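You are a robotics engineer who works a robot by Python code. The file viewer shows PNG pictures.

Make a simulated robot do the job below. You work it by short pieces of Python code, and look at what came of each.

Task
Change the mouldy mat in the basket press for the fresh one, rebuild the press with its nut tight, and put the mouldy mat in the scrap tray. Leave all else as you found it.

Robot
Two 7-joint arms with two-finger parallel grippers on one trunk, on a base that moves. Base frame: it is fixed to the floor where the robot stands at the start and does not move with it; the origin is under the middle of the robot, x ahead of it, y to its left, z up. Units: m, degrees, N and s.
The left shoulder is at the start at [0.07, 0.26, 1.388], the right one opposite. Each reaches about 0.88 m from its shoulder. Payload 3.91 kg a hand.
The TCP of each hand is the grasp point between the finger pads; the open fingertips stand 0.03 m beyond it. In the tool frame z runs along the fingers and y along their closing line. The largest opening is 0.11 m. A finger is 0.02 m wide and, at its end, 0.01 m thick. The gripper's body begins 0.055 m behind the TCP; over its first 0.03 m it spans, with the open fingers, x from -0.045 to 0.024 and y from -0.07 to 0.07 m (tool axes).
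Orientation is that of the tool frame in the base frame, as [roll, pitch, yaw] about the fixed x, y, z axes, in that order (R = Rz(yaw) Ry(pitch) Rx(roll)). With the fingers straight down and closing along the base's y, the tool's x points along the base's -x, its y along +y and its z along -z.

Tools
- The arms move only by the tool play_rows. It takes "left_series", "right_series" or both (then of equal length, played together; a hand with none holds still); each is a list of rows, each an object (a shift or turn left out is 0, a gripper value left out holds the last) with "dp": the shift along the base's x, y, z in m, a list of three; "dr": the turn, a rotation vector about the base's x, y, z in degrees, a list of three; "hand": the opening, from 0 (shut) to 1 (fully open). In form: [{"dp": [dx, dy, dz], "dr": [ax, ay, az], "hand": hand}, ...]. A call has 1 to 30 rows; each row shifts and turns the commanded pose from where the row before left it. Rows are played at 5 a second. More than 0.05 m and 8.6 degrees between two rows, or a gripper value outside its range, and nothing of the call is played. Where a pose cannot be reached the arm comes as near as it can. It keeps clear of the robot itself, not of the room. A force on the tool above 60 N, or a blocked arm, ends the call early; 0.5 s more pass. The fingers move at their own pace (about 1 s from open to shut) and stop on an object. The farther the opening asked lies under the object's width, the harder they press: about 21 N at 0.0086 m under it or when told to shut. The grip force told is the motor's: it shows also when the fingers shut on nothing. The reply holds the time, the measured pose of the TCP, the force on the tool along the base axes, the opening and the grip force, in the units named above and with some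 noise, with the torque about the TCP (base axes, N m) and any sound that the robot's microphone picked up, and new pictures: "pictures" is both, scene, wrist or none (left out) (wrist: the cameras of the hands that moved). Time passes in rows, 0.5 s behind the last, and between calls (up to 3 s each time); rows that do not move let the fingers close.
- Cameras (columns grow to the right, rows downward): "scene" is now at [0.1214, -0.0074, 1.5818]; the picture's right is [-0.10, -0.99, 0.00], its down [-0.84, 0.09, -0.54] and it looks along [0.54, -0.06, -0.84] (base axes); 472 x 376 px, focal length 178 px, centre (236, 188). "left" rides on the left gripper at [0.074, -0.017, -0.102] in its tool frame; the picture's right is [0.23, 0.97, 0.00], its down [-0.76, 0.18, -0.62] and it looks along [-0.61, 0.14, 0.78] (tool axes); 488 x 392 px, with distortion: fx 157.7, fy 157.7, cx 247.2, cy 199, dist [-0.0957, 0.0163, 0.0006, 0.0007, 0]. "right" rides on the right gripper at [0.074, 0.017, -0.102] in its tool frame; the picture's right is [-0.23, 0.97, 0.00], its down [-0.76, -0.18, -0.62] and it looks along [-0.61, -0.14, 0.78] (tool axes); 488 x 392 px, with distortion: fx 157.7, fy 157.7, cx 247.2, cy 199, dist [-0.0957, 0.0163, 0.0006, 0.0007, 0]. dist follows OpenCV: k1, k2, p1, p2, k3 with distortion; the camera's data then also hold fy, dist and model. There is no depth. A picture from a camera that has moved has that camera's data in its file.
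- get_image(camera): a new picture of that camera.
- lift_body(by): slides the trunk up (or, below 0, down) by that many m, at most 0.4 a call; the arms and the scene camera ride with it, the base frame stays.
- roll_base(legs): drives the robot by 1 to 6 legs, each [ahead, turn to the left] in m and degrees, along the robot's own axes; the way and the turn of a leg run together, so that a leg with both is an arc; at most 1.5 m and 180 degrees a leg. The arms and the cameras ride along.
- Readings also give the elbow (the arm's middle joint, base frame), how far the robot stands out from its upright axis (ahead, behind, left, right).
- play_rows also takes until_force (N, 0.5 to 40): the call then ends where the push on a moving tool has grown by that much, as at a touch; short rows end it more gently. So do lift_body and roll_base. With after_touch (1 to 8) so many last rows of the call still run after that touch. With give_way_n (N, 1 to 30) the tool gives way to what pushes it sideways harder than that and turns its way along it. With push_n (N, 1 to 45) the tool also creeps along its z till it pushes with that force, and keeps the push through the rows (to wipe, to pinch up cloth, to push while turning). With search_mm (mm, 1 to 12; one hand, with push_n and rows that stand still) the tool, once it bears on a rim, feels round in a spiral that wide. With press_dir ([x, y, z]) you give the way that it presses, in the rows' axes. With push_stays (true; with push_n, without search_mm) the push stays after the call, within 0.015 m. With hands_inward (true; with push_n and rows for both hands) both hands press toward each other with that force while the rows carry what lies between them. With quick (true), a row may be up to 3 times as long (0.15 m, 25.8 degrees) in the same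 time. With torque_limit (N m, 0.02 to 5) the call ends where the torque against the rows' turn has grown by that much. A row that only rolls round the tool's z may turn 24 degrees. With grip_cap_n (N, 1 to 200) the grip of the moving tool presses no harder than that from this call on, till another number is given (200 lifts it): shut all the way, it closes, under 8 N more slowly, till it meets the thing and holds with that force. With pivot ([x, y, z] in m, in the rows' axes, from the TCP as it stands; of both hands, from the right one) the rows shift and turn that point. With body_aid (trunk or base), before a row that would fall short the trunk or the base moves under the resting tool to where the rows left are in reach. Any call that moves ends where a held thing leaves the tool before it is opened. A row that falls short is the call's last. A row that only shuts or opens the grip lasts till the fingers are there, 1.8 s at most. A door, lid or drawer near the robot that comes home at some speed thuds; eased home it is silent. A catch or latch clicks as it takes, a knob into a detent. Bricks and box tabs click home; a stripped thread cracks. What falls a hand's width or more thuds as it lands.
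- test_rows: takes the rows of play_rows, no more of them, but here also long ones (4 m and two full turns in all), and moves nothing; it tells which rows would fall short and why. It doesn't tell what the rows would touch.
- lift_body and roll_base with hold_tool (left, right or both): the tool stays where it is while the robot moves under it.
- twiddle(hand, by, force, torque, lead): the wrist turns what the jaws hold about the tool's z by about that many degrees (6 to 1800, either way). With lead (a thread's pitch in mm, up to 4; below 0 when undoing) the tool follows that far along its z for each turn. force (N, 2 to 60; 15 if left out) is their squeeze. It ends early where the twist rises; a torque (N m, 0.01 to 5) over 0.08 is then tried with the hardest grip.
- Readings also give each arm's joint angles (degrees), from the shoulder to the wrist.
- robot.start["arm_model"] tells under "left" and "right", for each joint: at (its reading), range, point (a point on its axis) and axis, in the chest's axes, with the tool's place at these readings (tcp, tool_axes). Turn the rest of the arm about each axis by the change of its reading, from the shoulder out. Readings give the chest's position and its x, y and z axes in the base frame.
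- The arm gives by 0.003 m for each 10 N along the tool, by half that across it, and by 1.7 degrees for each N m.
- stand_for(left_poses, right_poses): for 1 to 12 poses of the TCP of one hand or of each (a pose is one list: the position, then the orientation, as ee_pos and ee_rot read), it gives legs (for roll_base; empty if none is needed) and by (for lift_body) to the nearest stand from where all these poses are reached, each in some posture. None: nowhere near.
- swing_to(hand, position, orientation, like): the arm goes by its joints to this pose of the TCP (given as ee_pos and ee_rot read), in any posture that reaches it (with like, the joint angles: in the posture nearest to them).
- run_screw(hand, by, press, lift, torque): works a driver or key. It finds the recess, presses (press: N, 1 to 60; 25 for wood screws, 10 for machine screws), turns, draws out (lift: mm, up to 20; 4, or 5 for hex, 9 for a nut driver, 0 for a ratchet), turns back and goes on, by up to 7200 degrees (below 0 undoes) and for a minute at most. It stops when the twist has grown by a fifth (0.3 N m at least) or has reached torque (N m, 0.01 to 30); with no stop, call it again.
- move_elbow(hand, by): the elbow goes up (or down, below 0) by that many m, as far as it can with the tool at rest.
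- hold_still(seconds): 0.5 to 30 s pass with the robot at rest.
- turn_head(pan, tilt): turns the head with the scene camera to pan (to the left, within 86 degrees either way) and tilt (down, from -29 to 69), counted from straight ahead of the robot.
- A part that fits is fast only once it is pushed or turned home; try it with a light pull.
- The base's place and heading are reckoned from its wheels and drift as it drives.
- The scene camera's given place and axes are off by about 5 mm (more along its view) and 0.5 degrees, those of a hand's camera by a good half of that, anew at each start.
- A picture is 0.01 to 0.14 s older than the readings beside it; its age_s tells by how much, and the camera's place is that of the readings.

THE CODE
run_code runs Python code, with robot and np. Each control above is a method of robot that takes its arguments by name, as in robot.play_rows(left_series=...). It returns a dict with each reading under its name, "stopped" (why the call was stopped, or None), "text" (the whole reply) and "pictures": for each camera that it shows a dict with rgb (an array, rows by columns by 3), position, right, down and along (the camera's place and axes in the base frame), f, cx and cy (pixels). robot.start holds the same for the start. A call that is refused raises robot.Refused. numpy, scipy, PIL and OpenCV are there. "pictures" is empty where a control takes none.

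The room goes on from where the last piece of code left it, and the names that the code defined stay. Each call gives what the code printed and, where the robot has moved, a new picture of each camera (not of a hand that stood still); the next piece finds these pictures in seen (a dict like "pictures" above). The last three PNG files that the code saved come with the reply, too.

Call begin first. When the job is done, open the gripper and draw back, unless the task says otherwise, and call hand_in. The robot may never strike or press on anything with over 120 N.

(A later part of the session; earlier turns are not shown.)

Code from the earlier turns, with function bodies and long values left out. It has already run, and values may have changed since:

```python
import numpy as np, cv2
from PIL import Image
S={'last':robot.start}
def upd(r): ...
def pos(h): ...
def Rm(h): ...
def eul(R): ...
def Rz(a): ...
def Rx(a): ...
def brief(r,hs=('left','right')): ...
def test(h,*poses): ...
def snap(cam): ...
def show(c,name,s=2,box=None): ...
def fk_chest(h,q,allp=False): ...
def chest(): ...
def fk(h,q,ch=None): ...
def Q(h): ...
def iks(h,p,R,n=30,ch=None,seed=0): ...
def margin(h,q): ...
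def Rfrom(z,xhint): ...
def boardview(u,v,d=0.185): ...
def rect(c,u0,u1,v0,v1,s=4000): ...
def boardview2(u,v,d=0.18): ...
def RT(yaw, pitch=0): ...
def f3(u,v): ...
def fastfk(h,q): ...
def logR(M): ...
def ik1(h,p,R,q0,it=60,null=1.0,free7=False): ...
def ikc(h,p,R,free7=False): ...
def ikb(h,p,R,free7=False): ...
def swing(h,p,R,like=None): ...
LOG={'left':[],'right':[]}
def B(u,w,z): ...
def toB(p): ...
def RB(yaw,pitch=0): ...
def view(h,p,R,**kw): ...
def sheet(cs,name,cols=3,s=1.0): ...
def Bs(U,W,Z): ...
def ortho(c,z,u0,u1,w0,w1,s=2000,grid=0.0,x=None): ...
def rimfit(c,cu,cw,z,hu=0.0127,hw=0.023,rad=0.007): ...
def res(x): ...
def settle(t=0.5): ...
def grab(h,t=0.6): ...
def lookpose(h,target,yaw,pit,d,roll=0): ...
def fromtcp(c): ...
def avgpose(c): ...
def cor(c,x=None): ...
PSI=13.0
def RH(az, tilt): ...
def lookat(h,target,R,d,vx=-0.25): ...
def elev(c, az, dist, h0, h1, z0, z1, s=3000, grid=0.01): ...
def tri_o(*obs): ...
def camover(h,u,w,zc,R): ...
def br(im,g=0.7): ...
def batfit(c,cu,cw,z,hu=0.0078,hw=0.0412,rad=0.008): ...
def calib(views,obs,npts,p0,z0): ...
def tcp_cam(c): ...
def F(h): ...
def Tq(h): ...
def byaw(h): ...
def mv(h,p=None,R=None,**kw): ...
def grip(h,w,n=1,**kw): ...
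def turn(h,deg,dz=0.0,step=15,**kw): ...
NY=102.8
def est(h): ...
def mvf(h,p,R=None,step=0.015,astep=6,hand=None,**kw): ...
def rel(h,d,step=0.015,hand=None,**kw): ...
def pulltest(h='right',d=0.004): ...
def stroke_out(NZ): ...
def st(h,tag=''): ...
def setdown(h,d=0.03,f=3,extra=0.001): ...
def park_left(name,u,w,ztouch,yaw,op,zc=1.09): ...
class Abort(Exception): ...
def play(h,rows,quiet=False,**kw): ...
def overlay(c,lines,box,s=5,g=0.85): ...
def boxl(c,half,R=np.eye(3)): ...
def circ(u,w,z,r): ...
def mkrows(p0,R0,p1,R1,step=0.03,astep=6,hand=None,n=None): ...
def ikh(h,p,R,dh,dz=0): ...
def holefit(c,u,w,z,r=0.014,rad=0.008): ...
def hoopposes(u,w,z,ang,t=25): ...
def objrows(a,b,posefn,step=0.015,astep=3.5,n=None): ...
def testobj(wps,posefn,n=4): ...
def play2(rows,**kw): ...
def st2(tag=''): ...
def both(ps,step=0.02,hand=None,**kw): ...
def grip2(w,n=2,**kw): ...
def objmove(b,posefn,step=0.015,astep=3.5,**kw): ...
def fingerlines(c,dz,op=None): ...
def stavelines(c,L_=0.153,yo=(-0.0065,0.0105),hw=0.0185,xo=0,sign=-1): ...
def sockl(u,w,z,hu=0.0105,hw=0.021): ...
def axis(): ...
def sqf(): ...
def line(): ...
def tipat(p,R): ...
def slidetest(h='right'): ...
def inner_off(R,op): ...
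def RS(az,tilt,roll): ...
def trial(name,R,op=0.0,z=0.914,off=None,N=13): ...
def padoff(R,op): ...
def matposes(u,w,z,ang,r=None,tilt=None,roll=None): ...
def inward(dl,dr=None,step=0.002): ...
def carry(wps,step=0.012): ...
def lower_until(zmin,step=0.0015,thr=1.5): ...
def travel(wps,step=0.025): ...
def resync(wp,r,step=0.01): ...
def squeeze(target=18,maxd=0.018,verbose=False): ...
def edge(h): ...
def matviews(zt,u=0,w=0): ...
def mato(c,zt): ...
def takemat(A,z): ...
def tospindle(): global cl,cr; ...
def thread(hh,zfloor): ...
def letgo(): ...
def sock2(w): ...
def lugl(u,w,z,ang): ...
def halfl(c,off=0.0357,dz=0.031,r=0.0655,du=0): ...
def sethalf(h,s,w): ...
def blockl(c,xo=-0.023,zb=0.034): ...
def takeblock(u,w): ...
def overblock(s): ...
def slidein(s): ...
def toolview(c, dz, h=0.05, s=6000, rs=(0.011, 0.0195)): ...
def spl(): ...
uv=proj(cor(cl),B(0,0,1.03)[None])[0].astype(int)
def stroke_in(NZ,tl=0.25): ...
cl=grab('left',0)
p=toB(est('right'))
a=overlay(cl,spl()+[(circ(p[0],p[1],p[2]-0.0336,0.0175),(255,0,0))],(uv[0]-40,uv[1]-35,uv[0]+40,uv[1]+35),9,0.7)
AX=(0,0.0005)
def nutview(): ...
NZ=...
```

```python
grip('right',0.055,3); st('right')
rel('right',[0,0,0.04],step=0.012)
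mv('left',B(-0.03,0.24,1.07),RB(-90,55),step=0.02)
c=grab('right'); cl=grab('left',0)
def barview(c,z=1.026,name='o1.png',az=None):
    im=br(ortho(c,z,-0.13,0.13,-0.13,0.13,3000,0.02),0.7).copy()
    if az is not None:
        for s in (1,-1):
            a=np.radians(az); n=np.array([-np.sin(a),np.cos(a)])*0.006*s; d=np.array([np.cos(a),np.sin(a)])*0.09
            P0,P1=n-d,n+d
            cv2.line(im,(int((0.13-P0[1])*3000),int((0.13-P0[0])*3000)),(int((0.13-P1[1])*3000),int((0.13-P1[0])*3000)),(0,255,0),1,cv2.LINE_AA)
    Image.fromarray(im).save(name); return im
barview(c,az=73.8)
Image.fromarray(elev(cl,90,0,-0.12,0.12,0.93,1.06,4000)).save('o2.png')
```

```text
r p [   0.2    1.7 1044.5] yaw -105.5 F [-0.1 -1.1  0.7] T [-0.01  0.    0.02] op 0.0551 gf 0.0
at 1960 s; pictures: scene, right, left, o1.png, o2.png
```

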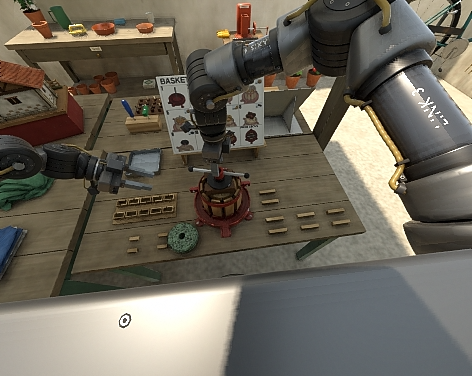

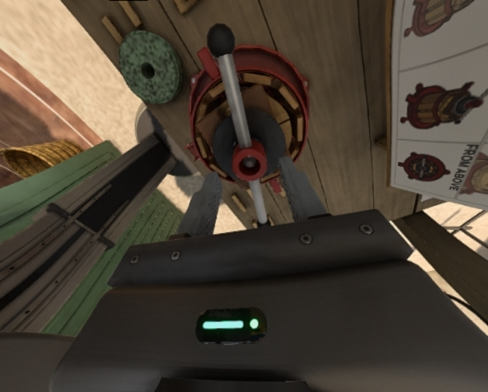

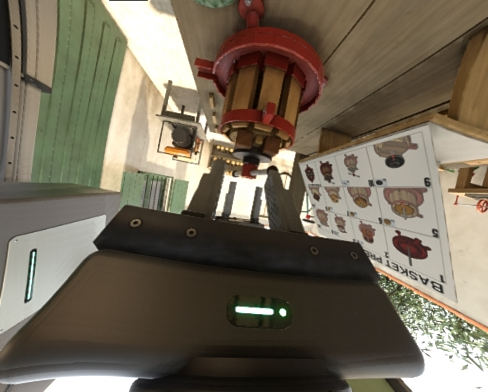

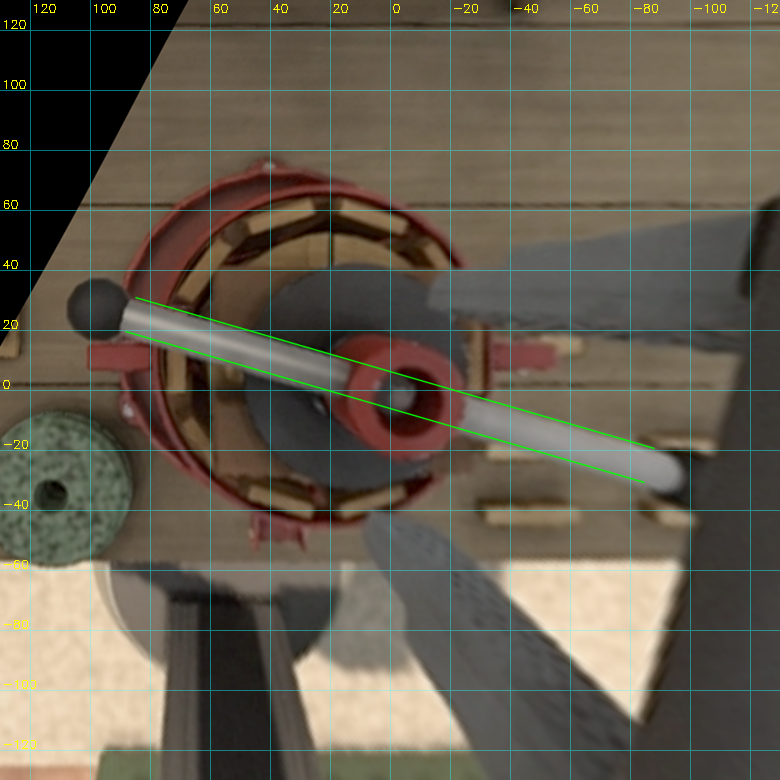

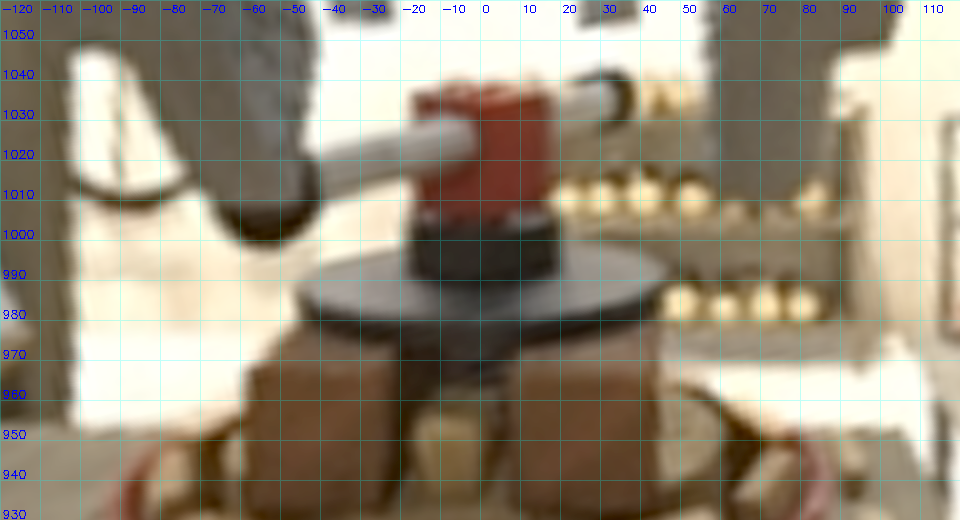

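```python
def barpose(az,r=0.075,off=0.0175,z=1.042):
    a=np.radians(az); er=np.array([np.cos(a),np.sin(a)]); et=np.array([-np.sin(a),np.cos(a)])
    p=er*r+et*off
    return B(p[0],p[1],z),RB(az)
def axtorque():
    p=toB(pos('right')); f=F('right'); t=Tq('right')
    return p[0]*f[1]-p[1]*f[0]+t[2]
grip('right',0,2)
AZ=254.2+6
mv('right',*barpose(AZ,z=1.085),step=0.02)
mvf('right',*barpose(AZ,z=1.065),step=0.01); settle(0.5)
r=rel('right',[0,0,-0.023],step=0.004,until_force=4); st('right')
LOGT=[]
def pushbar(target,maxdeg=30,step=1.0):
    global AZ
    a0=AZ
    while a0-AZ<maxdeg:
        rows=mkrows(*barpose(AZ),*barpose(AZ-step),n=1); AZ-=step
        r=play('right',rows+[{},{}],quiet=True,pictures='none')
        p=toB(pos('right')); am=(np.degrees(np.arctan2(p[1],p[0]))%360)-np.degrees(np.arctan2(0.0175,0.075))
        t=axtorque(); LOGT.append((AZ,am,t)); print(round(AZ,1),round(am,1),round(t,2),F('right').round(1))
        if t>target: return True
    return False
pushbar(0.9,maxdeg=20)
```

```text
r p [   4.3  -75.4 1043. ] yaw -99.8 F [0.2 0.5 0. ] T [ 0.02  0.01 -0.01] op 0.0 gf 15.0  
259.2 259.2 0.04 [ 0.2  0.3 -0.8]
258.2 259.5 0.02 [ 0.1  0.3 -0.3]
257.2 258.2 -0.1 [-0.6 -1.   0.5]
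256.2 256.4 -0.03 [-0.5 -0.1 -0.3]
255.2 255.1 -0.0 [ 0.1 -0.6 -1.1]
254.2 254.9 0.01 [ 0.1 -0.  -0.3]
253.2 254.0 0.04 [1.  0.2 0. ]
252.2 252.2 -0.01 [-0.3  0.1  0.4]
251.2 252.0 0.19 [ 1.9 -0.4  0.7]
250.2 251.1 0.49 [ 5.1 -1.5  0.9]
249.2 251.0 0.52 [ 5.6 -1.   0.8]
248.2 249.9 0.51 [ 5.4 -1.5 -1.5]
247.2 250.0 0.56 [ 7.1  0.1 -1.9]
246.2 248.2 0.54 [ 6.5 -1.2 -1.6]
245.2 247.1 0.5 [ 6.1 -0.5 -1.3]
244.2 247.6 0.54 [ 6.5 -2.  -0.9]
243.2 245.3 0.52 [ 6.6 -1.4 -1.6]
242.2 244.9 0.59 [ 7.3 -1.3 -1.2]
241.2 243.9 0.63 [ 7.7 -0.6 -1.1]
240.2 242.9 0.65 [ 8.1 -0.8 -0.5]
at 1981 s; pictures: scene, right
```

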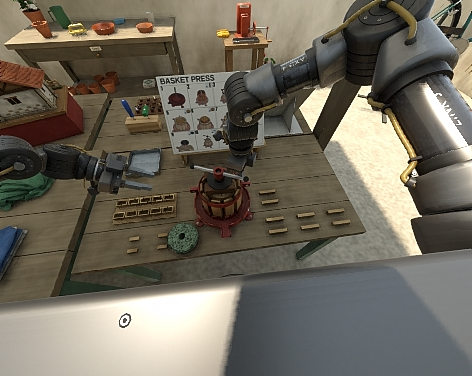

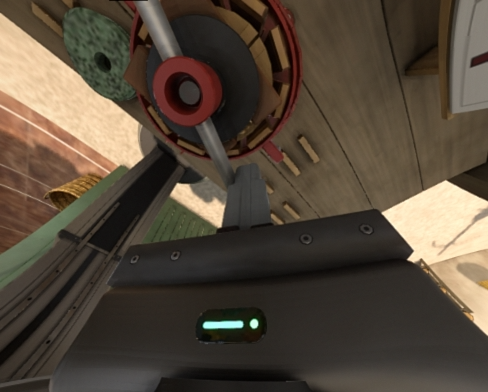

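```python
pushbar(1.1,maxdeg=36,step=2.0)
c=grab('right'); cs=snap('scene')
Image.fromarray(br(ortho(c,0.982,-0.1,0.1,-0.1,0.1,3500,0.02),0.6)).save('o1.png')
```

```text
238.2 241.1 0.6 [ 7.  -1.9  0.5]
236.2 239.8 0.68 [ 7.7 -2.5  1.5]
234.2 238.5 0.76 [ 8.9 -3.  -1.4]
232.2 234.9 0.8 [ 9.  -4.3 -0.1]
230.2 234.4 0.86 [ 9.5 -4.1  1.8]
228.2 232.5 0.87 [ 9.  -6.2  2.5]
226.2 229.5 1.01 [ 9.8 -7.   0.8]
224.2 228.2 0.97 [10.6 -7.1  2. ]
222.2 226.4 0.95 [ 9.1 -7.5  2.9]
220.2 226.0 1.01 [ 9.9 -8.2  2.2]
218.2 222.9 1.08 [ 9.8 -9.4  2.6]
216.2 221.4 1.23 [11.8 -9.   2.5]
at 1990 s; pictures: scene, right, o1.png
```

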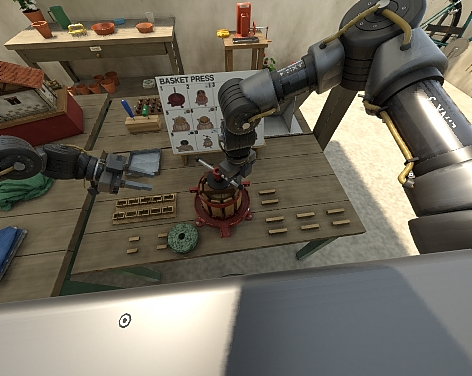

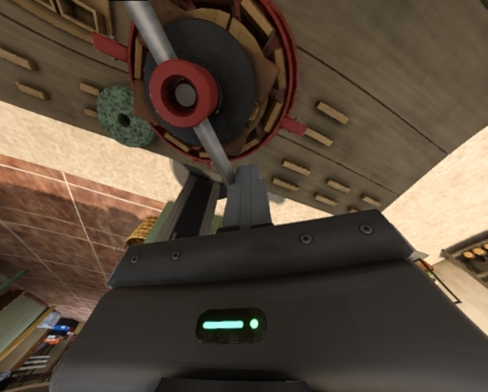

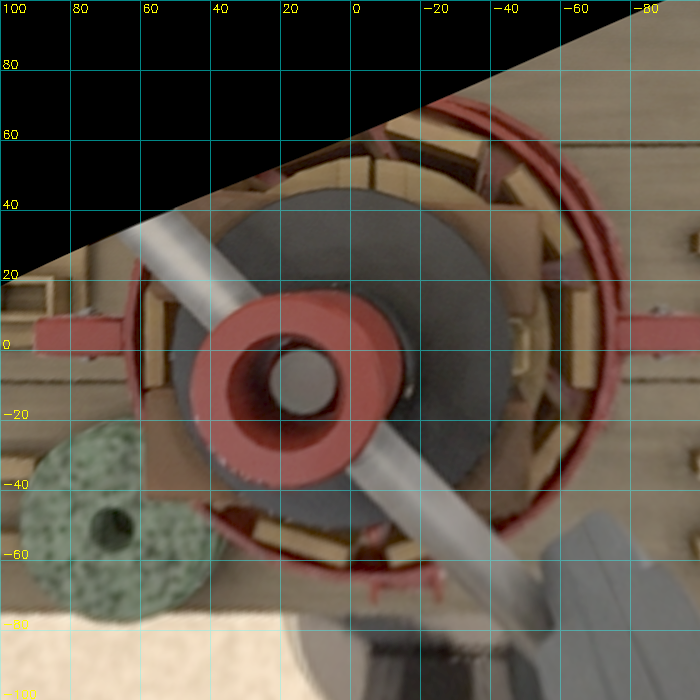

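```python
rows=mkrows(*barpose(AZ),*barpose(AZ+12),n=6); AZ+=12
play('right',rows,quiet=True,pictures='none'); st('right')
rel('right',[0,0,0.05],step=0.012)
mv('right',B(0.0,-0.06,1.12),RB(200),step=0.02)
c=grab('right'); cl=grab('left',0)
Image.fromarray(br(ortho(c,0.982,-0.12,0.12,-0.12,0.12,3000,0.02),0.6)).save('o1.png')
Image.fromarray(elev(cl,90,0,-0.14,0.14,0.78,1.06,3000,grid=0)).save('o2.png')
```

```text
r p [ -36.   -66.5 1042.8] yaw -131.9 F [-0.3  0.7 -0.3] T [ 0.01 -0.   -0.02] op 0.0 gf 15.1
at 1995 s; pictures: scene, right, o1.png, o2.png
```

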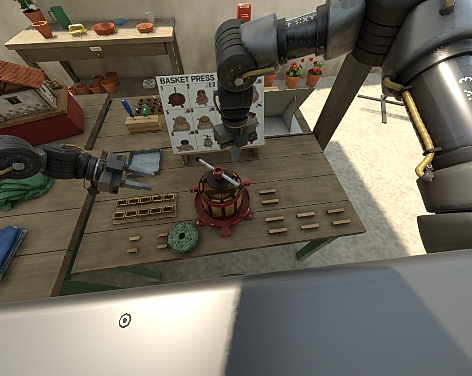

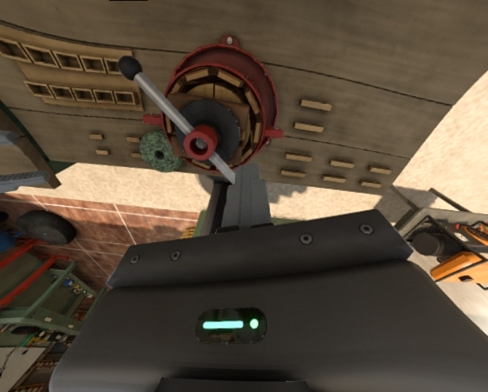

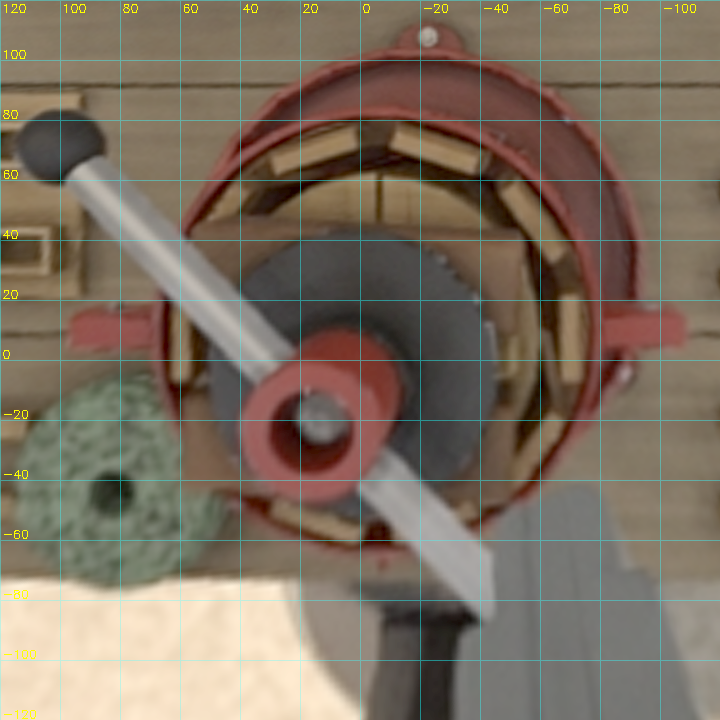

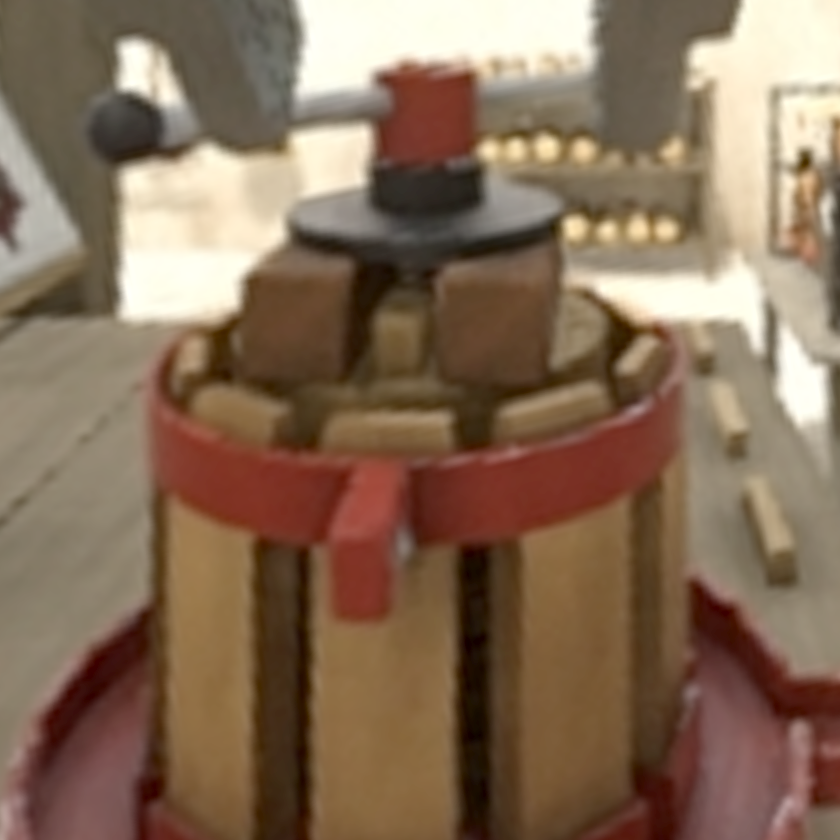

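```python
mv('right',B(-0.10,-0.28,1.12),RB(135),step=0.03,hand=0.05/0.11)
mv('left',B(0.0,0.30,1.07),RB(-90,20),step=0.03)
mv('left',B(0.10,0.36,1.0),RB(-150,0),step=0.03)
c1=grab('left')
test('left',(B(0.16,0.38,0.95),RB(-180,0)))
for yaw in (-180,-135,-90,-45,0):
    print(yaw,end=' '); test('left',(B(0.295,0.39,0.83),RB(yaw)))
Image.fromarray(ortho(c1,0.79,0.2,0.46,0.27,0.53,3000,0.02)).save('o1.png')
```

```text
every row is in reach
-180 left hand would fall short: row 1 (row 1: joint 3 at its end (1 is at the shoulder); short by 0.143 m and 17.0 degrees; no clear posture reaches the last pose from here; it does with the base 0.1 m ahead and 0.0 to the left and the trunk moved by -0.3; with body_aid the robot looks for a place from which the rows are in reach)
-135 left hand would fall short: row 1 (row 1: joint 3 at its end (1 is at the shoulder); short by 0.142 m and 8.0 degrees; no clear posture reaches the last pose from here; it does with the base 0.1 m ahead and 0.0 to the left and the trunk moved by -0.3; with body_aid the robot looks for a place from which the rows are in reach)
-90 left hand would fall short: row 1 (row 1: joint 3 at its end (1 is at the shoulder); short by 0.143 m and 33.0 degrees; no clear posture reaches the last pose from here; it does with the base 0.1 m ahead and 0.0 to the left and the trunk moved by -0.3; with body_aid the robot looks for a place from which the rows are in reach)
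-45 left hand would fall short: row 1 (row 1: joint 3 at its end (1 is at the shoulder); short by 0.143 m and 57.0 degrees; no clear posture reaches the last pose from here; it does with the base 0.1 m ahead and 0.0 to the left and the trunk moved by -0.3; with body_aid the robot looks for a place from which the rows are in reach)
0 left hand would fall short: row 1 (row 1: joint 3 at its end (1 is at the shoulder); short by 0.143 m and 83.0 degrees; no clear posture reaches the last pose from here; it does with the base 0.1 m ahead and 0.0 to the left and the trunk moved by -0.3; with body_aid the robot looks for a place from which the rows are in reach)
at 2004 s; pictures: scene, right, left, o1.png
```

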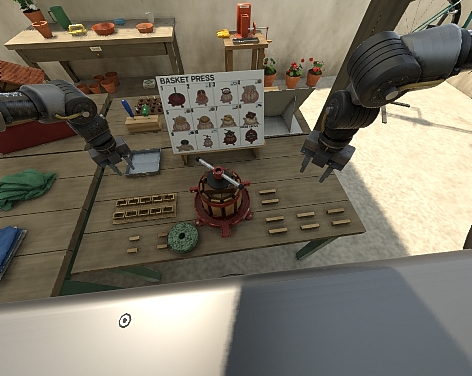

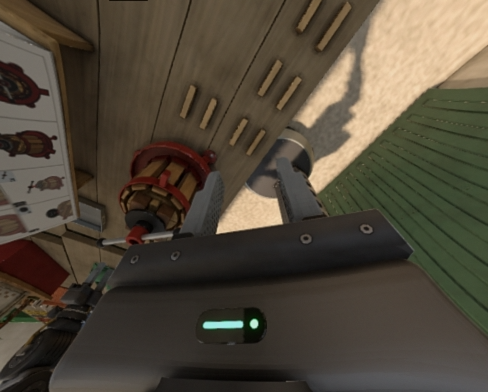

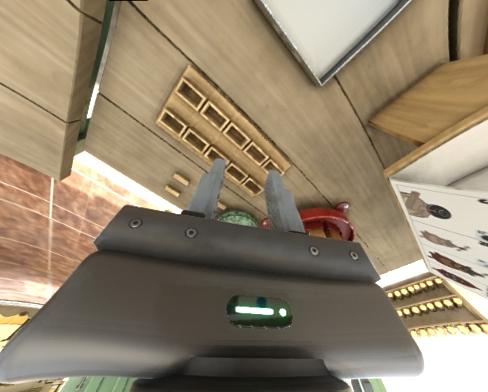

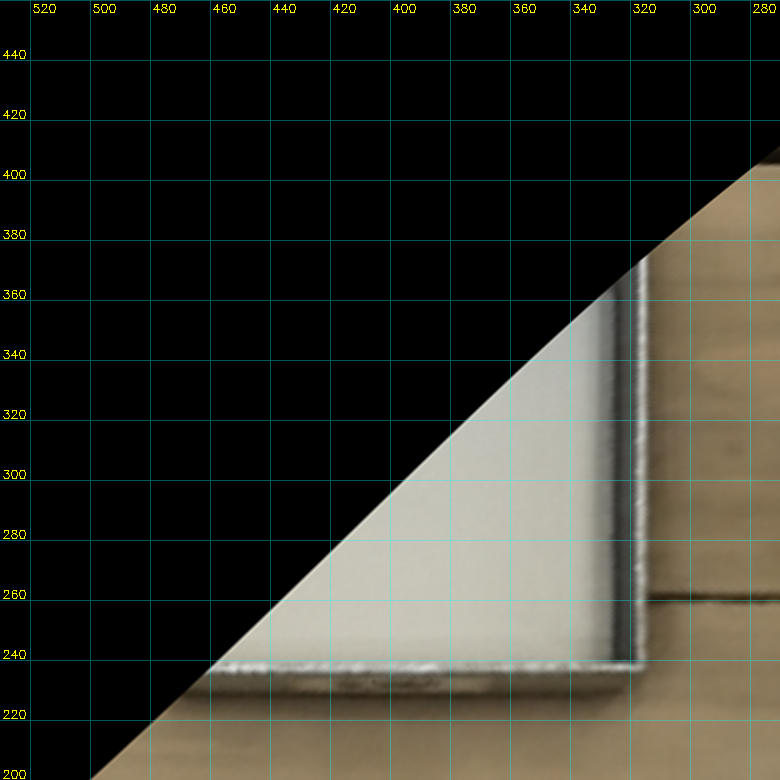

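```python
cands=[i for i,c in enumerate(LOG['left']) if i>120 and abs(toB(c['tcp'])[0]-0.072)<0.01]
print([(i,toB(LOG['left'][i]['tcp']).round(3)) for i in cands])
ims=[ortho(LOG['left'][i],0.79,0.2,0.44,0.28,0.52,2500,0.02) for i in (cands[0],cands[-1])]
mv('left',B(0.10,0.39,1.0),RB(-180,-25),step=0.03)
c1=grab('left'); ims.append(ortho(c1,0.79,0.2,0.44,0.28,0.52,2500,0.02))
sheet(ims,'o1.png',cols=3)
for yaw in (-135,-45):
    poses=[list(map(float,np.r_[B(0.295,0.372 if yaw==-45 else 0.42,z),eul(RB(yaw))])) for z in (0.805,0.88)]
    print(yaw,robot.stand_for(left_poses=poses)['text'])
```

```text
[(125, array([0.071, 0.36 , 0.963])), (126, array([0.07 , 0.363, 0.919])), (127, array([0.069, 0.36 , 0.966])), (132, array([0.075, 0.469, 0.953])), (133, array([0.074, 0.471, 0.967]))]
-135 legs: [[0.0, 14.0], [0.3092, 0.0], [0.0, -14.0]]
by: 0.0
-45 legs: [[0.0, 18.4], [0.2372, 0.0], [0.0, -18.4]]
by: -0.1
at 2007 s; pictures: scene, left, o1.png
```

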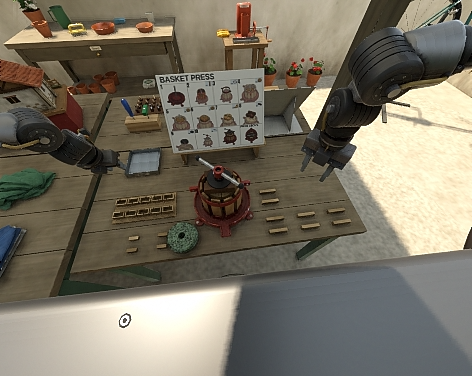

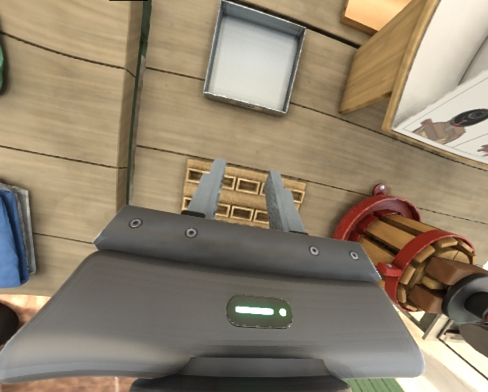

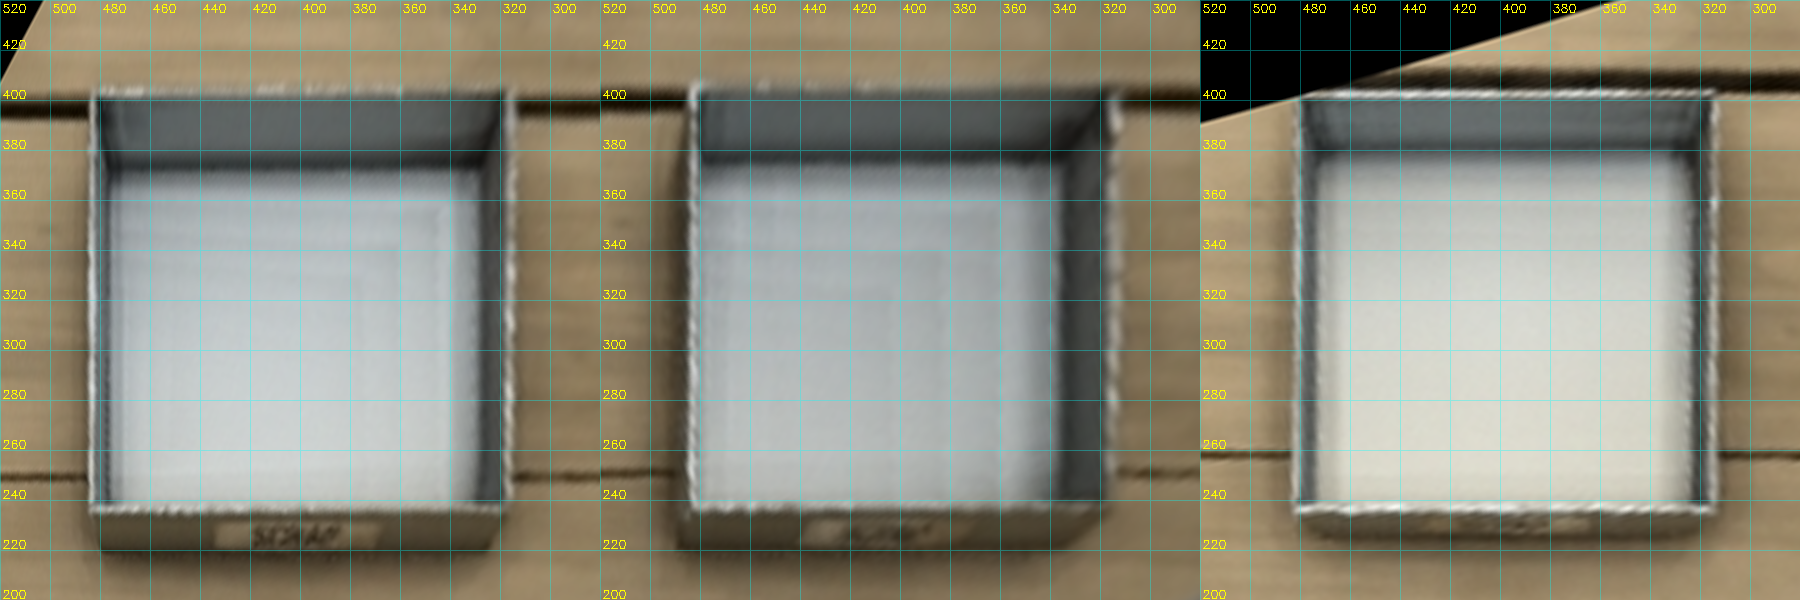

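```python
mv('left',B(0.0,0.33,0.98),RB(-90,0),step=0.03)
rb=np.array([*S['last']['robot x, y, heading'][:2],0]); print(toB(rb))
def virt(p,R,th,fw,dz):
    # pose as seen if the base were turned by th, moved fw along bench u, trunk moved dz
    q=np.array(p)-Rz(PSI)@np.array([fw,0,0])-np.array([0,0,dz])
    return rb+Rz(-th)@(q-rb),Rz(-th)@R
for th,fw,dz in ((-30,0,-0.15),(-40,0,-0.1),(-40,0,-0.2),(-30,0.04,-0.15),(-45,0,-0.25),(-40,0.05,-0.15),(-25,0.08,-0.15)):
    for yaw,w in ((-45,0.373),(-135,0.424)):
        ps=[virt(B(0.1,0.35,0.9),RB(yaw),th,fw,dz),virt(B(0.295,w,0.87),RB(yaw),th,fw,dz),virt(B(0.295,w,0.805),RB(yaw),th,fw,dz)]
        p0,R0=pos('left'),Rm('left'); rows=[]
        for p,R in ps: rows+=mkrows(p0,R0,p,R,n=2); p0,R0=p,R
        t=robot.test_rows(left_series=rows)['text']; print(th,fw,dz,yaw,t[:170])
```

```text
[-0.5103  0.0043  0.    ]
-30 0 -0.15 -45 left hand would fall short: row 2 (row 2: joint 3, 5 at its end (1 is at the shoulder); short by 0.018 m and 4.0 degrees; another posture of the arm reaches the last pose
-30 0 -0.15 -135 left hand would fall short: row 2, 4, 5, 6 (row 2: joint 3, 5 at its end (1 is at the shoulder); short by 0.02 m and 1.0 degrees; another posture of the arm reaches the l
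-40 0 -0.1 -45 every row is in reach
-40 0 -0.1 -135 every row is in reach
-40 0 -0.2 -45 left hand would fall short: row 2, 3, 4, 5 (row 2: joint 3, 5 at its end (1 is at the shoulder); short by 0.173 m and 33.0 degrees; another posture of the arm reaches the
-40 0 -0.2 -135 left hand would fall short: row 2, 3, 4, 5, 6 (row 2: joint 3, 5 at its end (1 is at the shoulder); short by 0.173 m and 1.0 degrees; another posture of the arm reaches t
-30 0.04 -0.15 -45 left hand would fall short: row 2, 3 (row 2: joint 3, 5 at its end (1 is at the shoulder); short by 0.048 m and 11.0 degrees; another posture of the arm reaches the last 
-30 0.04 -0.15 -135 left hand would fall short: row 2, 3 (row 2: joint 3, 5 at its end (1 is at the shoulder); short by 0.048 m and 2.0 degrees; another posture of the arm reaches the last p
-45 0 -0.25 -45 left hand would fall short: row 2, 3, 4, 5, 6 (row 2: joint 3, 5 at its end (1 is at the shoulder); short by 0.249 m and 44.0 degrees; another posture of the arm reaches 
-45 0 -0.25 -135 left hand would fall short: row 2, 3, 4, 5, 6 (row 2: joint 3, 5 at its end (1 is at the shoulder); short by 0.249 m and 0.0 degrees; another posture of the arm reaches t
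-40 0.05 -0.15 -45 every row is in reach
-40 0.05 -0.15 -135 every row is in reach
-25 0.08 -0.15 -45 left hand would fall short: row 2 (row 2: joint 3, 5 at its end (1 is at the shoulder); short by 0.016 m and 4.0 degrees; another posture of the arm reaches the last pose
-25 0.08 -0.15 -135 left hand would fall short: row 2 (row 2: joint 3, 5 at its end (1 is at the shoulder); short by 0.015 m and 1.0 degrees; another posture of the arm reaches the last pose
at 2011 s; pictures: scene, left
```

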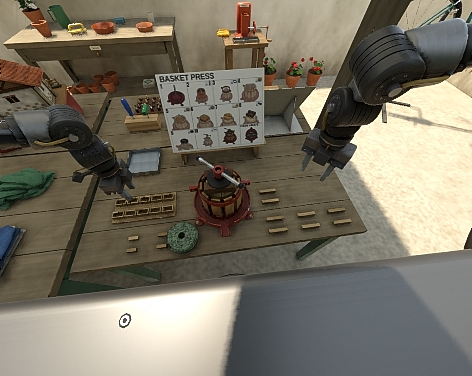

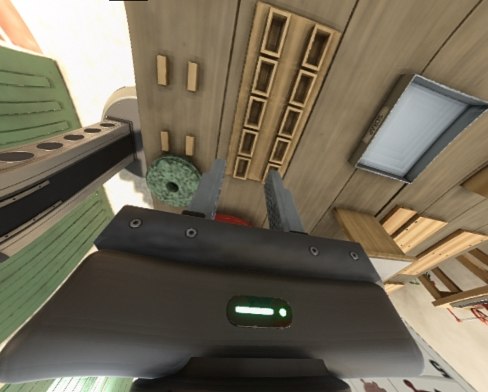

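```python
r=upd(robot.turn_head(pan=-80,tilt=40)); a=r['pictures']['scene']
r=upd(robot.turn_head(pan=-6,tilt=57.3))
show(a,'o2.png',2)
grip('left',0.0615)
mv('left',B(-0.169,0.20,0.95),RB(-90),step=0.03)
mv('left',B(-0.169,0.181,0.87),RB(-90),step=0.02)
c=grab('left'); st('left')
hm=holefit(c,-0.133,0.181,0.80); print(hm)
Image.fromarray(ortho(c,0.80,-0.22,-0.04,0.09,0.27,3500,0.02)).save('o1.png')
```

```text
l p [-167.2  180.1  868.3] yaw -89.6 F [ 0.  -0.4 -0.3] T [-0.   -0.01 -0.02] op 0.0613 gf 0.0  
(array([-0.1318,  0.181 ]), np.float64(39.6))
at 2020 s; pictures: scene, left, o2.png, o1.png
```

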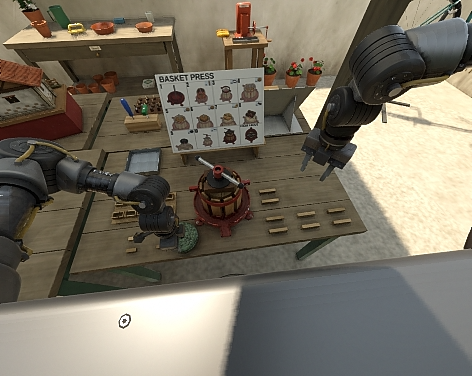

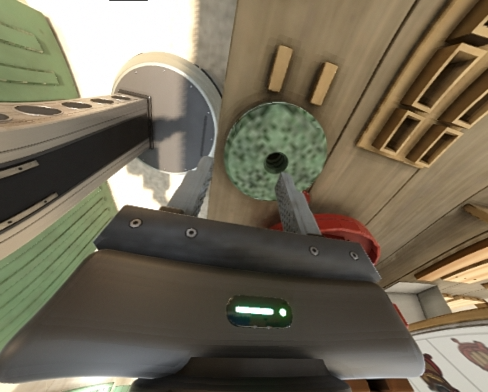

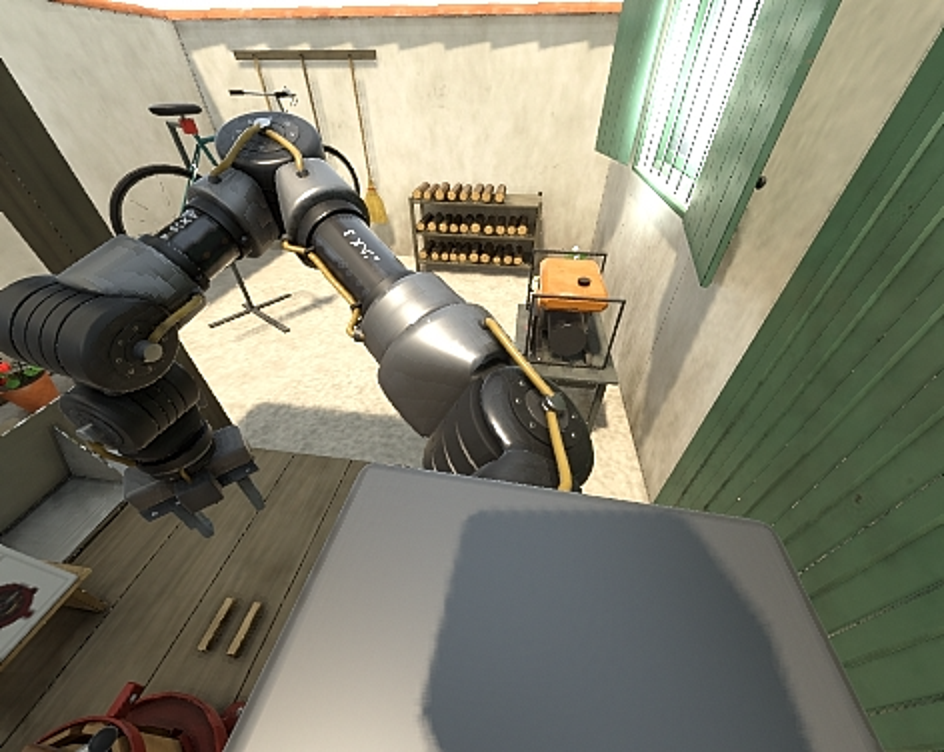

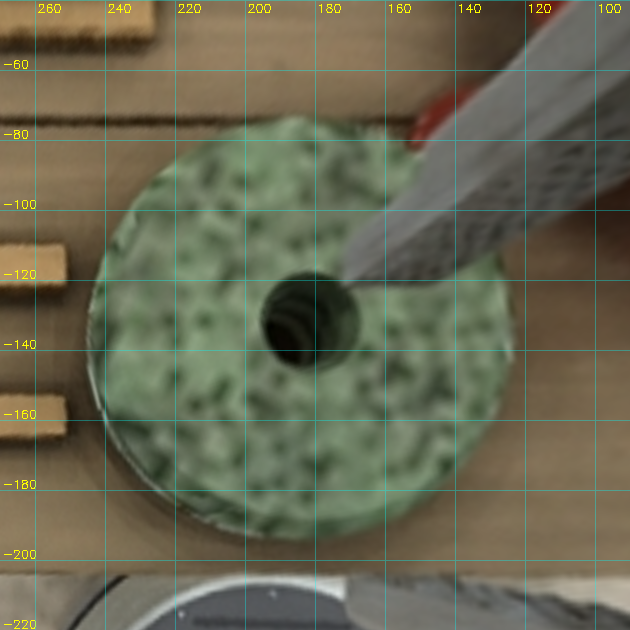

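```python
def floorpt(c,x,y,z=0):
    d=np.array(c['along'])+(x-c['cx'])/c['f']*np.array(c['right'])+(y-c['cy'])/c['f']*np.array(c['down']); o=np.array(c['position'])
    return toB(o+d*(z-o[2])/d[2])
print(floorpt(a,325,250),floorpt(a,309,192), toB(np.array(S['last']['right_elbow'])))
mvf('left',B(-0.1318-0.0357,0.181,0.838),RB(-90),step=0.01); settle(0.6); st('left')
r=rel('left',[0,0,0.8055-0.838],step=0.004,until_force=5); st('left')
if not r['stopped']:
    grip('left',0,3); st('left')
    rel('left',[0,0,0.02],step=0.005); settle(0.5); st('left')
```

```text
[-1.1605 -1.1118  0.    ] [-1.1541 -1.9556  0.    ] [-0.1799 -0.492   1.4579]
 l p [-168.2  180.   838.6] yaw -90.0 F [-0.4 -0.6 -0.4] T [-0.   -0.02  0.04] op 0.0613 gf 0.1  
 l p [-167.9  181.2  804.7] yaw -90.0 F [-0.3  0.3  0.3] T [ 0.03  0.   -0.01] op 0.0613 gf 0.1  
 l p [-167.5  181.2  804.7] yaw -90.0 F [-0.7  0.5  0.2] T [ 0.   -0.07  0.03] op 0.0555 gf 21.1  
 l p [-167.7  181.1  826.1] yaw -90.0 F [-0.  -0.1 -3.1] T [-0.01  0.15  0.  ] op 0.0554 gf 21.3
at 2027 s; pictures: scene, left
```

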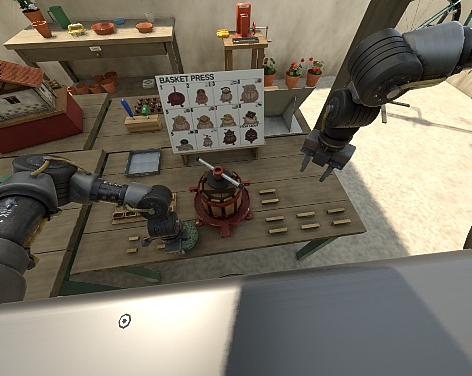

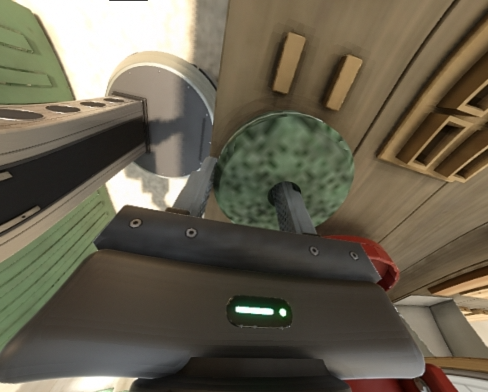

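```python
rel('left',[0,0,0.055],step=0.012)
mv('left',B(-0.12,0.33,0.88),RB(-90),step=0.02)
mv('left',B(0.06,0.40,0.88),RB(-110),step=0.02)
st('left')
r=upd(robot.roll_base(legs=[[0,-40]],hold_tool='left')); print(r['text'])
st('left')
```

```text
l p [ 62.  402.  879.6] yaw -109.9 F [-0.  -0.5 -4.1] T [ 0.08  0.11 -0.01] op 0.0554 gf 20.8  
clock: 2040.1
left_ee_pos: [0.581, 0.4403, 0.8804]
left_ee_rot: [-179.9, 0.4, 84.6]
left_contact_force: [-1.3, 0.2, -3.3]
left_ft_torque: [0.0, 0.15, 0.02]
left_opening: 0.0554
left_finger_force: 20.5
left_joint angles: [77.7, 103.5, -125.0, 96.9, -42.9, -1.8, 13.6]
left_elbow: [0.4252, 0.4743, 1.3178]
right_ee_pos: [0.374, -0.5205, 1.1209]
right_ee_rot: [179.9, 0.2, -71.2]
right_contact_force: [-0.2, -0.1, 0.6]
right_ft_torque: [0.01, 0.02, 0.0]
right_opening: 0.0503
right_finger_force: 0.1
right_joint angles: [118.2, 40.5, -116.5, 130.0, -70.8, 11.7, 40.1]
right_elbow: [0.2048, -0.6773, 1.4587]
trunk travel left (down, up): [-0.832, 0.108]
robot x, y, heading: [0.1262, -0.0851, -27.6]
stands out: [0.483, 0.284, 0.767, 0.561]
chest position: [0.1262, -0.0866, 1.3221]
chest axes: [[0.8863, -0.4631, -0.0005], [0.4631, 0.8863, -0.0006], [0.0007, 0.0003, 1.0]]
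head pan, tilt: [-6.0, 57.3]
 l p [ 50.9 416.1 880.4] yaw -108.4 F [-1.2  0.5 -3.3] T [0.03 0.15 0.02] op 0.0554 gf 20.5
at 2040 s; pictures: scene, right, left
```

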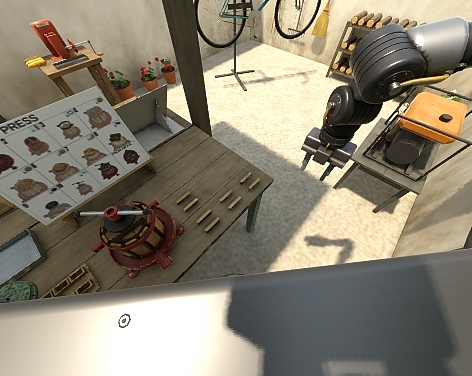

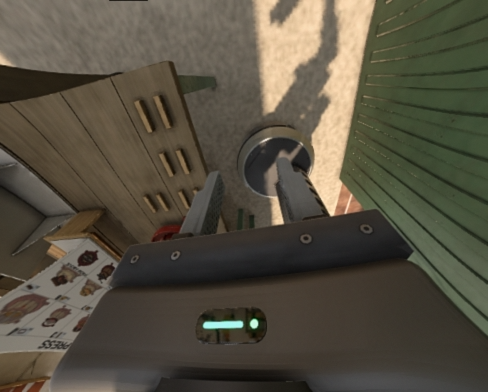

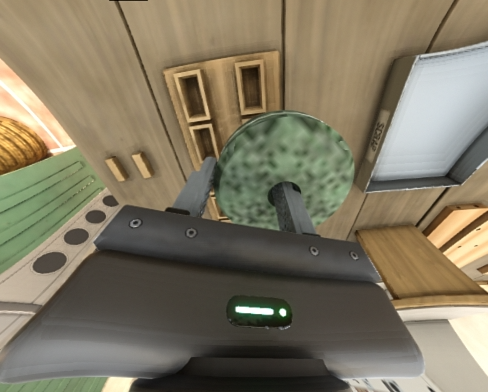

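```python
r=upd(robot.turn_head(pan=45,tilt=50))
c=grab('left')
Image.fromarray(ortho(c,0.79,0.18,0.46,0.26,0.54,2500,0.02)).save('o1.png')
for dz in (0,-0.06,-0.1):
  for yaw,w in ((-45,0.373),(-135,0.424)):
    print(dz,yaw,end=' '); test('left',(B(0.18,0.41,0.87-dz),RB((yaw-108)/2)),(B(0.295,w,0.86-dz),RB(yaw)),(B(0.295,w,0.805-dz),RB(yaw)))
```

```text
0 -45 left hand would fall short: row 3 (row 3: joint 3 at its end (1 is at the shoulder); short by 0.024 m and 0.0 degrees; the last pose is in reach with the trunk moved by -0.05 m; with body_aid the robot looks for a place from which the rows are in reach)
0 -135 left hand would fall short: row 2, 3 (row 2: joint 3 at its end (1 is at the shoulder); short by 0.006 m and 1.0 degrees; the last pose is in reach with the trunk moved by -0.1 m; with body_aid the robot looks for a place from which the rows are in reach)
-0.06 -45 every row is in reach
-0.06 -135 left hand would fall short: row 3 (row 3: joint 3 at its end (1 is at the shoulder); short by 0.008 m and 0.0 degrees; the last pose is in reach with the trunk moved by -0.05 m; with body_aid the robot looks for a place from which the rows are in reach)
-0.1 -45 every row is in reach
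-0.1 -135 every row is in reach
at 2042 s; pictures: scene, o1.png
```

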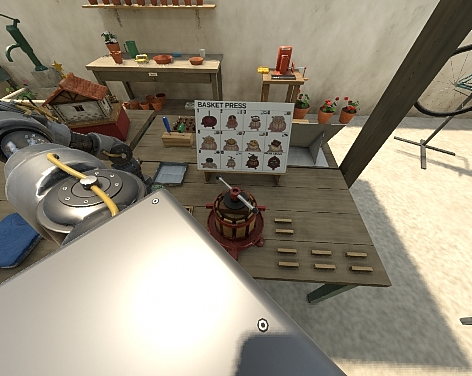

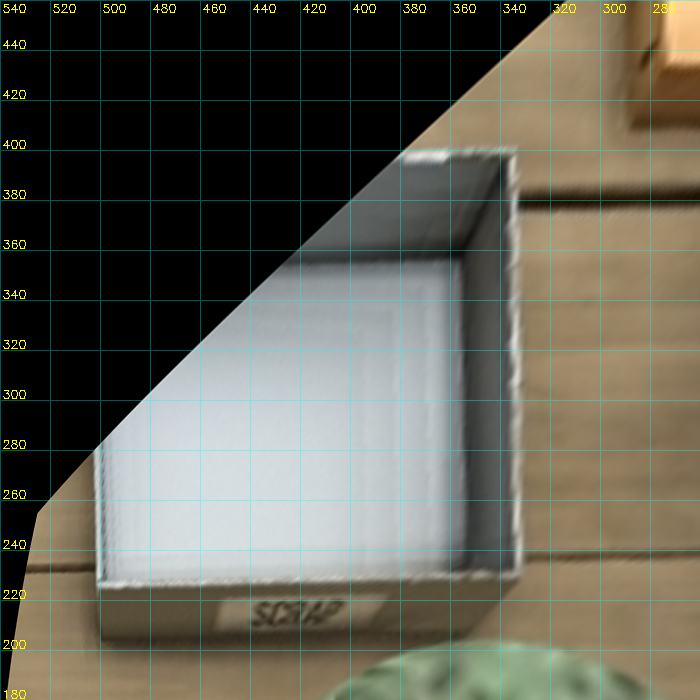

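```python
r=upd(robot.lift_body(by=-0.1,hold_tool='left')); brief(r,('left',)); st('left')
TC=np.array([0.312,0.418]); yaw=-43.6
dv=np.array([-np.sin(np.radians(yaw)),np.cos(np.radians(yaw))])
tp=TC-0.0357*dv
test('left',(B(0.18,0.41,0.87),RB(-76)),(B(*tp,0.86),RB(yaw)),(B(*tp,0.805),RB(yaw)))
mv('left',B(0.18,0.41,0.872),RB(-76),step=0.02)
mv('left',B(*tp,0.862),RB(yaw),step=0.015)
c=grab('left'); st('left'); p=toB(est('left'))
def trayl(z,cen=TC,h=0.0835): 
    R=Rz(PSI+1.4); return [[B(*cen,z)+R@np.array([a*h,b*h,0]) for a,b in ((1,1),(1,-1),(-1,-1),(-1,1),(1,1))]]
mc=p[:2]+0.0357*dv
Image.fromarray(overlay(c,trayl(0.79)+[(circ(*mc,0.79,0.0615),(255,0,0)),(circ(*mc,p[2]-0.025,0.0615),(255,0,255))],(150,40,420,260),4,0.8)).save('o1.png')
```

```text
t 2044.3 stopped: None
  left [0.5805, 0.4407, 0.8807] [-179.9, 0.5, 84.6] F [0.6, -0.6, -3.3] T [0.03, 0.11, 0.0] open 0.0554 gf 21.1 J [76.7, 112.8, -102.0, 105.1, -65.1, -0.8, 13.6]
 l p [ 50.5 416.6 880.7] yaw -108.4 F [ 0.4 -0.7 -3.3] T [0.05 0.1  0.  ] op 0.0554 gf 21.1  
every row is in reach
 l p [287.1 391.6 861.3] yaw -43.5 F [-0.7 -0.3 -3.7] T [-0.07  0.08 -0.02] op 0.0554 gf 20.6
at 2050 s; pictures: scene, right, left, o1.png
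```

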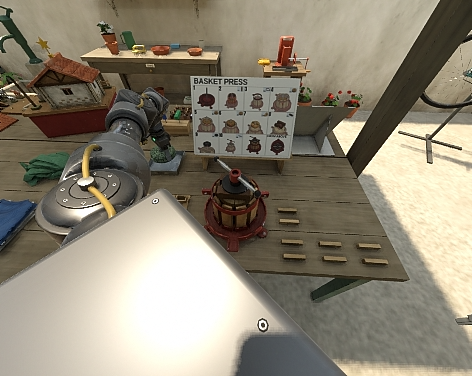

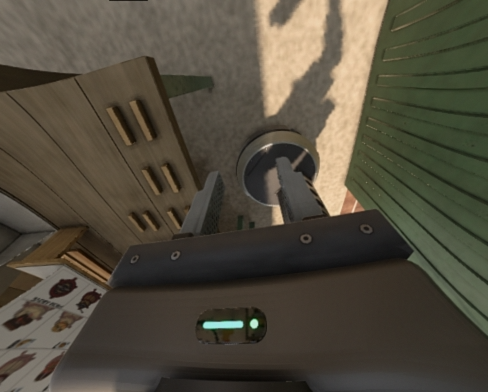

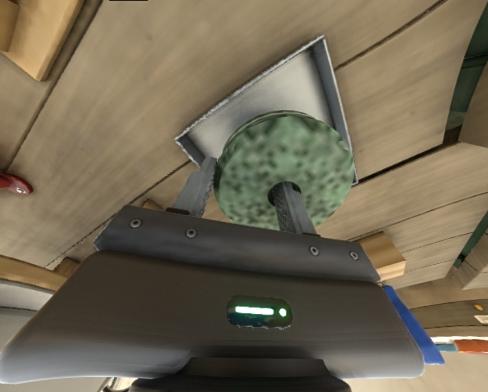

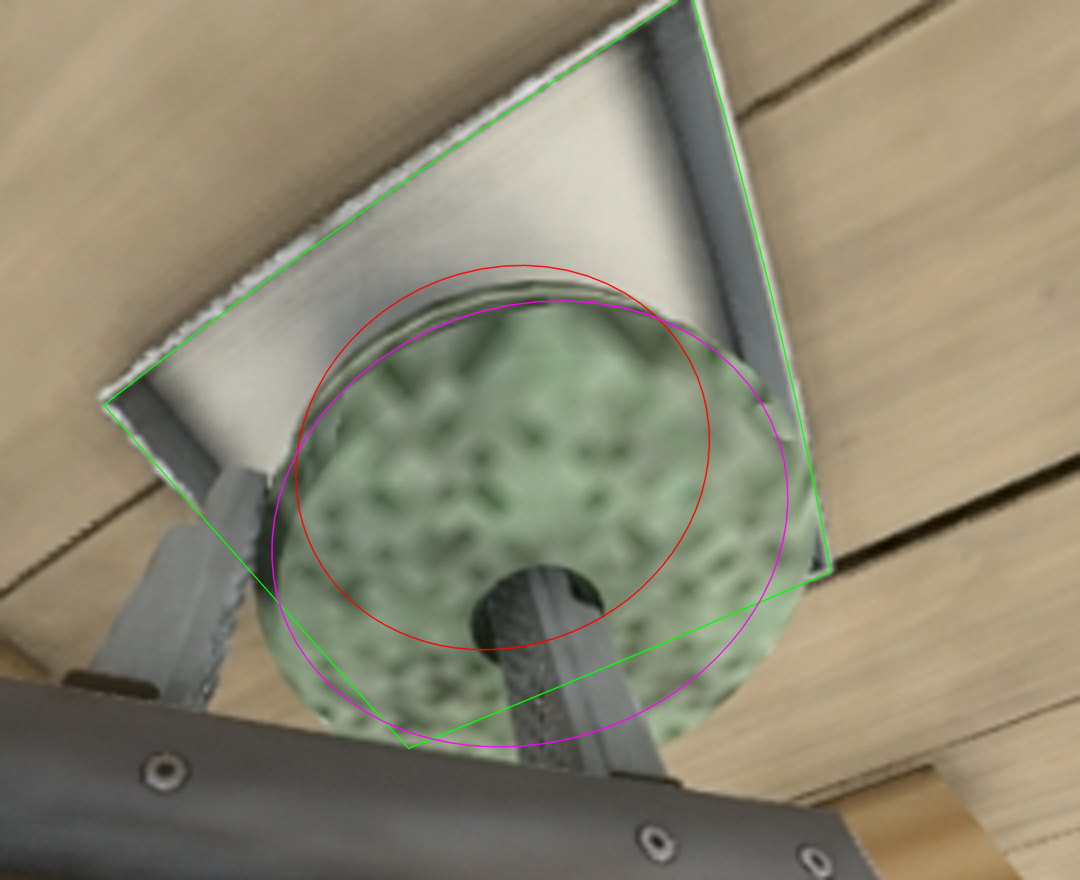

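```python
rel('left',[-0.001,0,-0.018],step=0.006); settle(0.6)
ok=setdown('left',0.045,f=4,extra=0.001); print(ok)
c=grab('left')
Image.fromarray(overlay(c,trayl(0.79),(120,40,430,270),3,0.8)).save('o1.png')
```

```text
down l p [286.3 391.7 809.3] yaw -43.5 F [ 0.4  0.6 -3.6] T [-0.1   0.15  0.04] op 0.0554 gf 20.3 TOUCH 
seat l p [285.1 391.1 807.6] yaw -43.5 F [-0.   0.7 -2.4] T [-0.03  0.07  0.04] op 0.0554 gf 20.9  
True
at 2057 s; pictures: scene, left, o1.png
```

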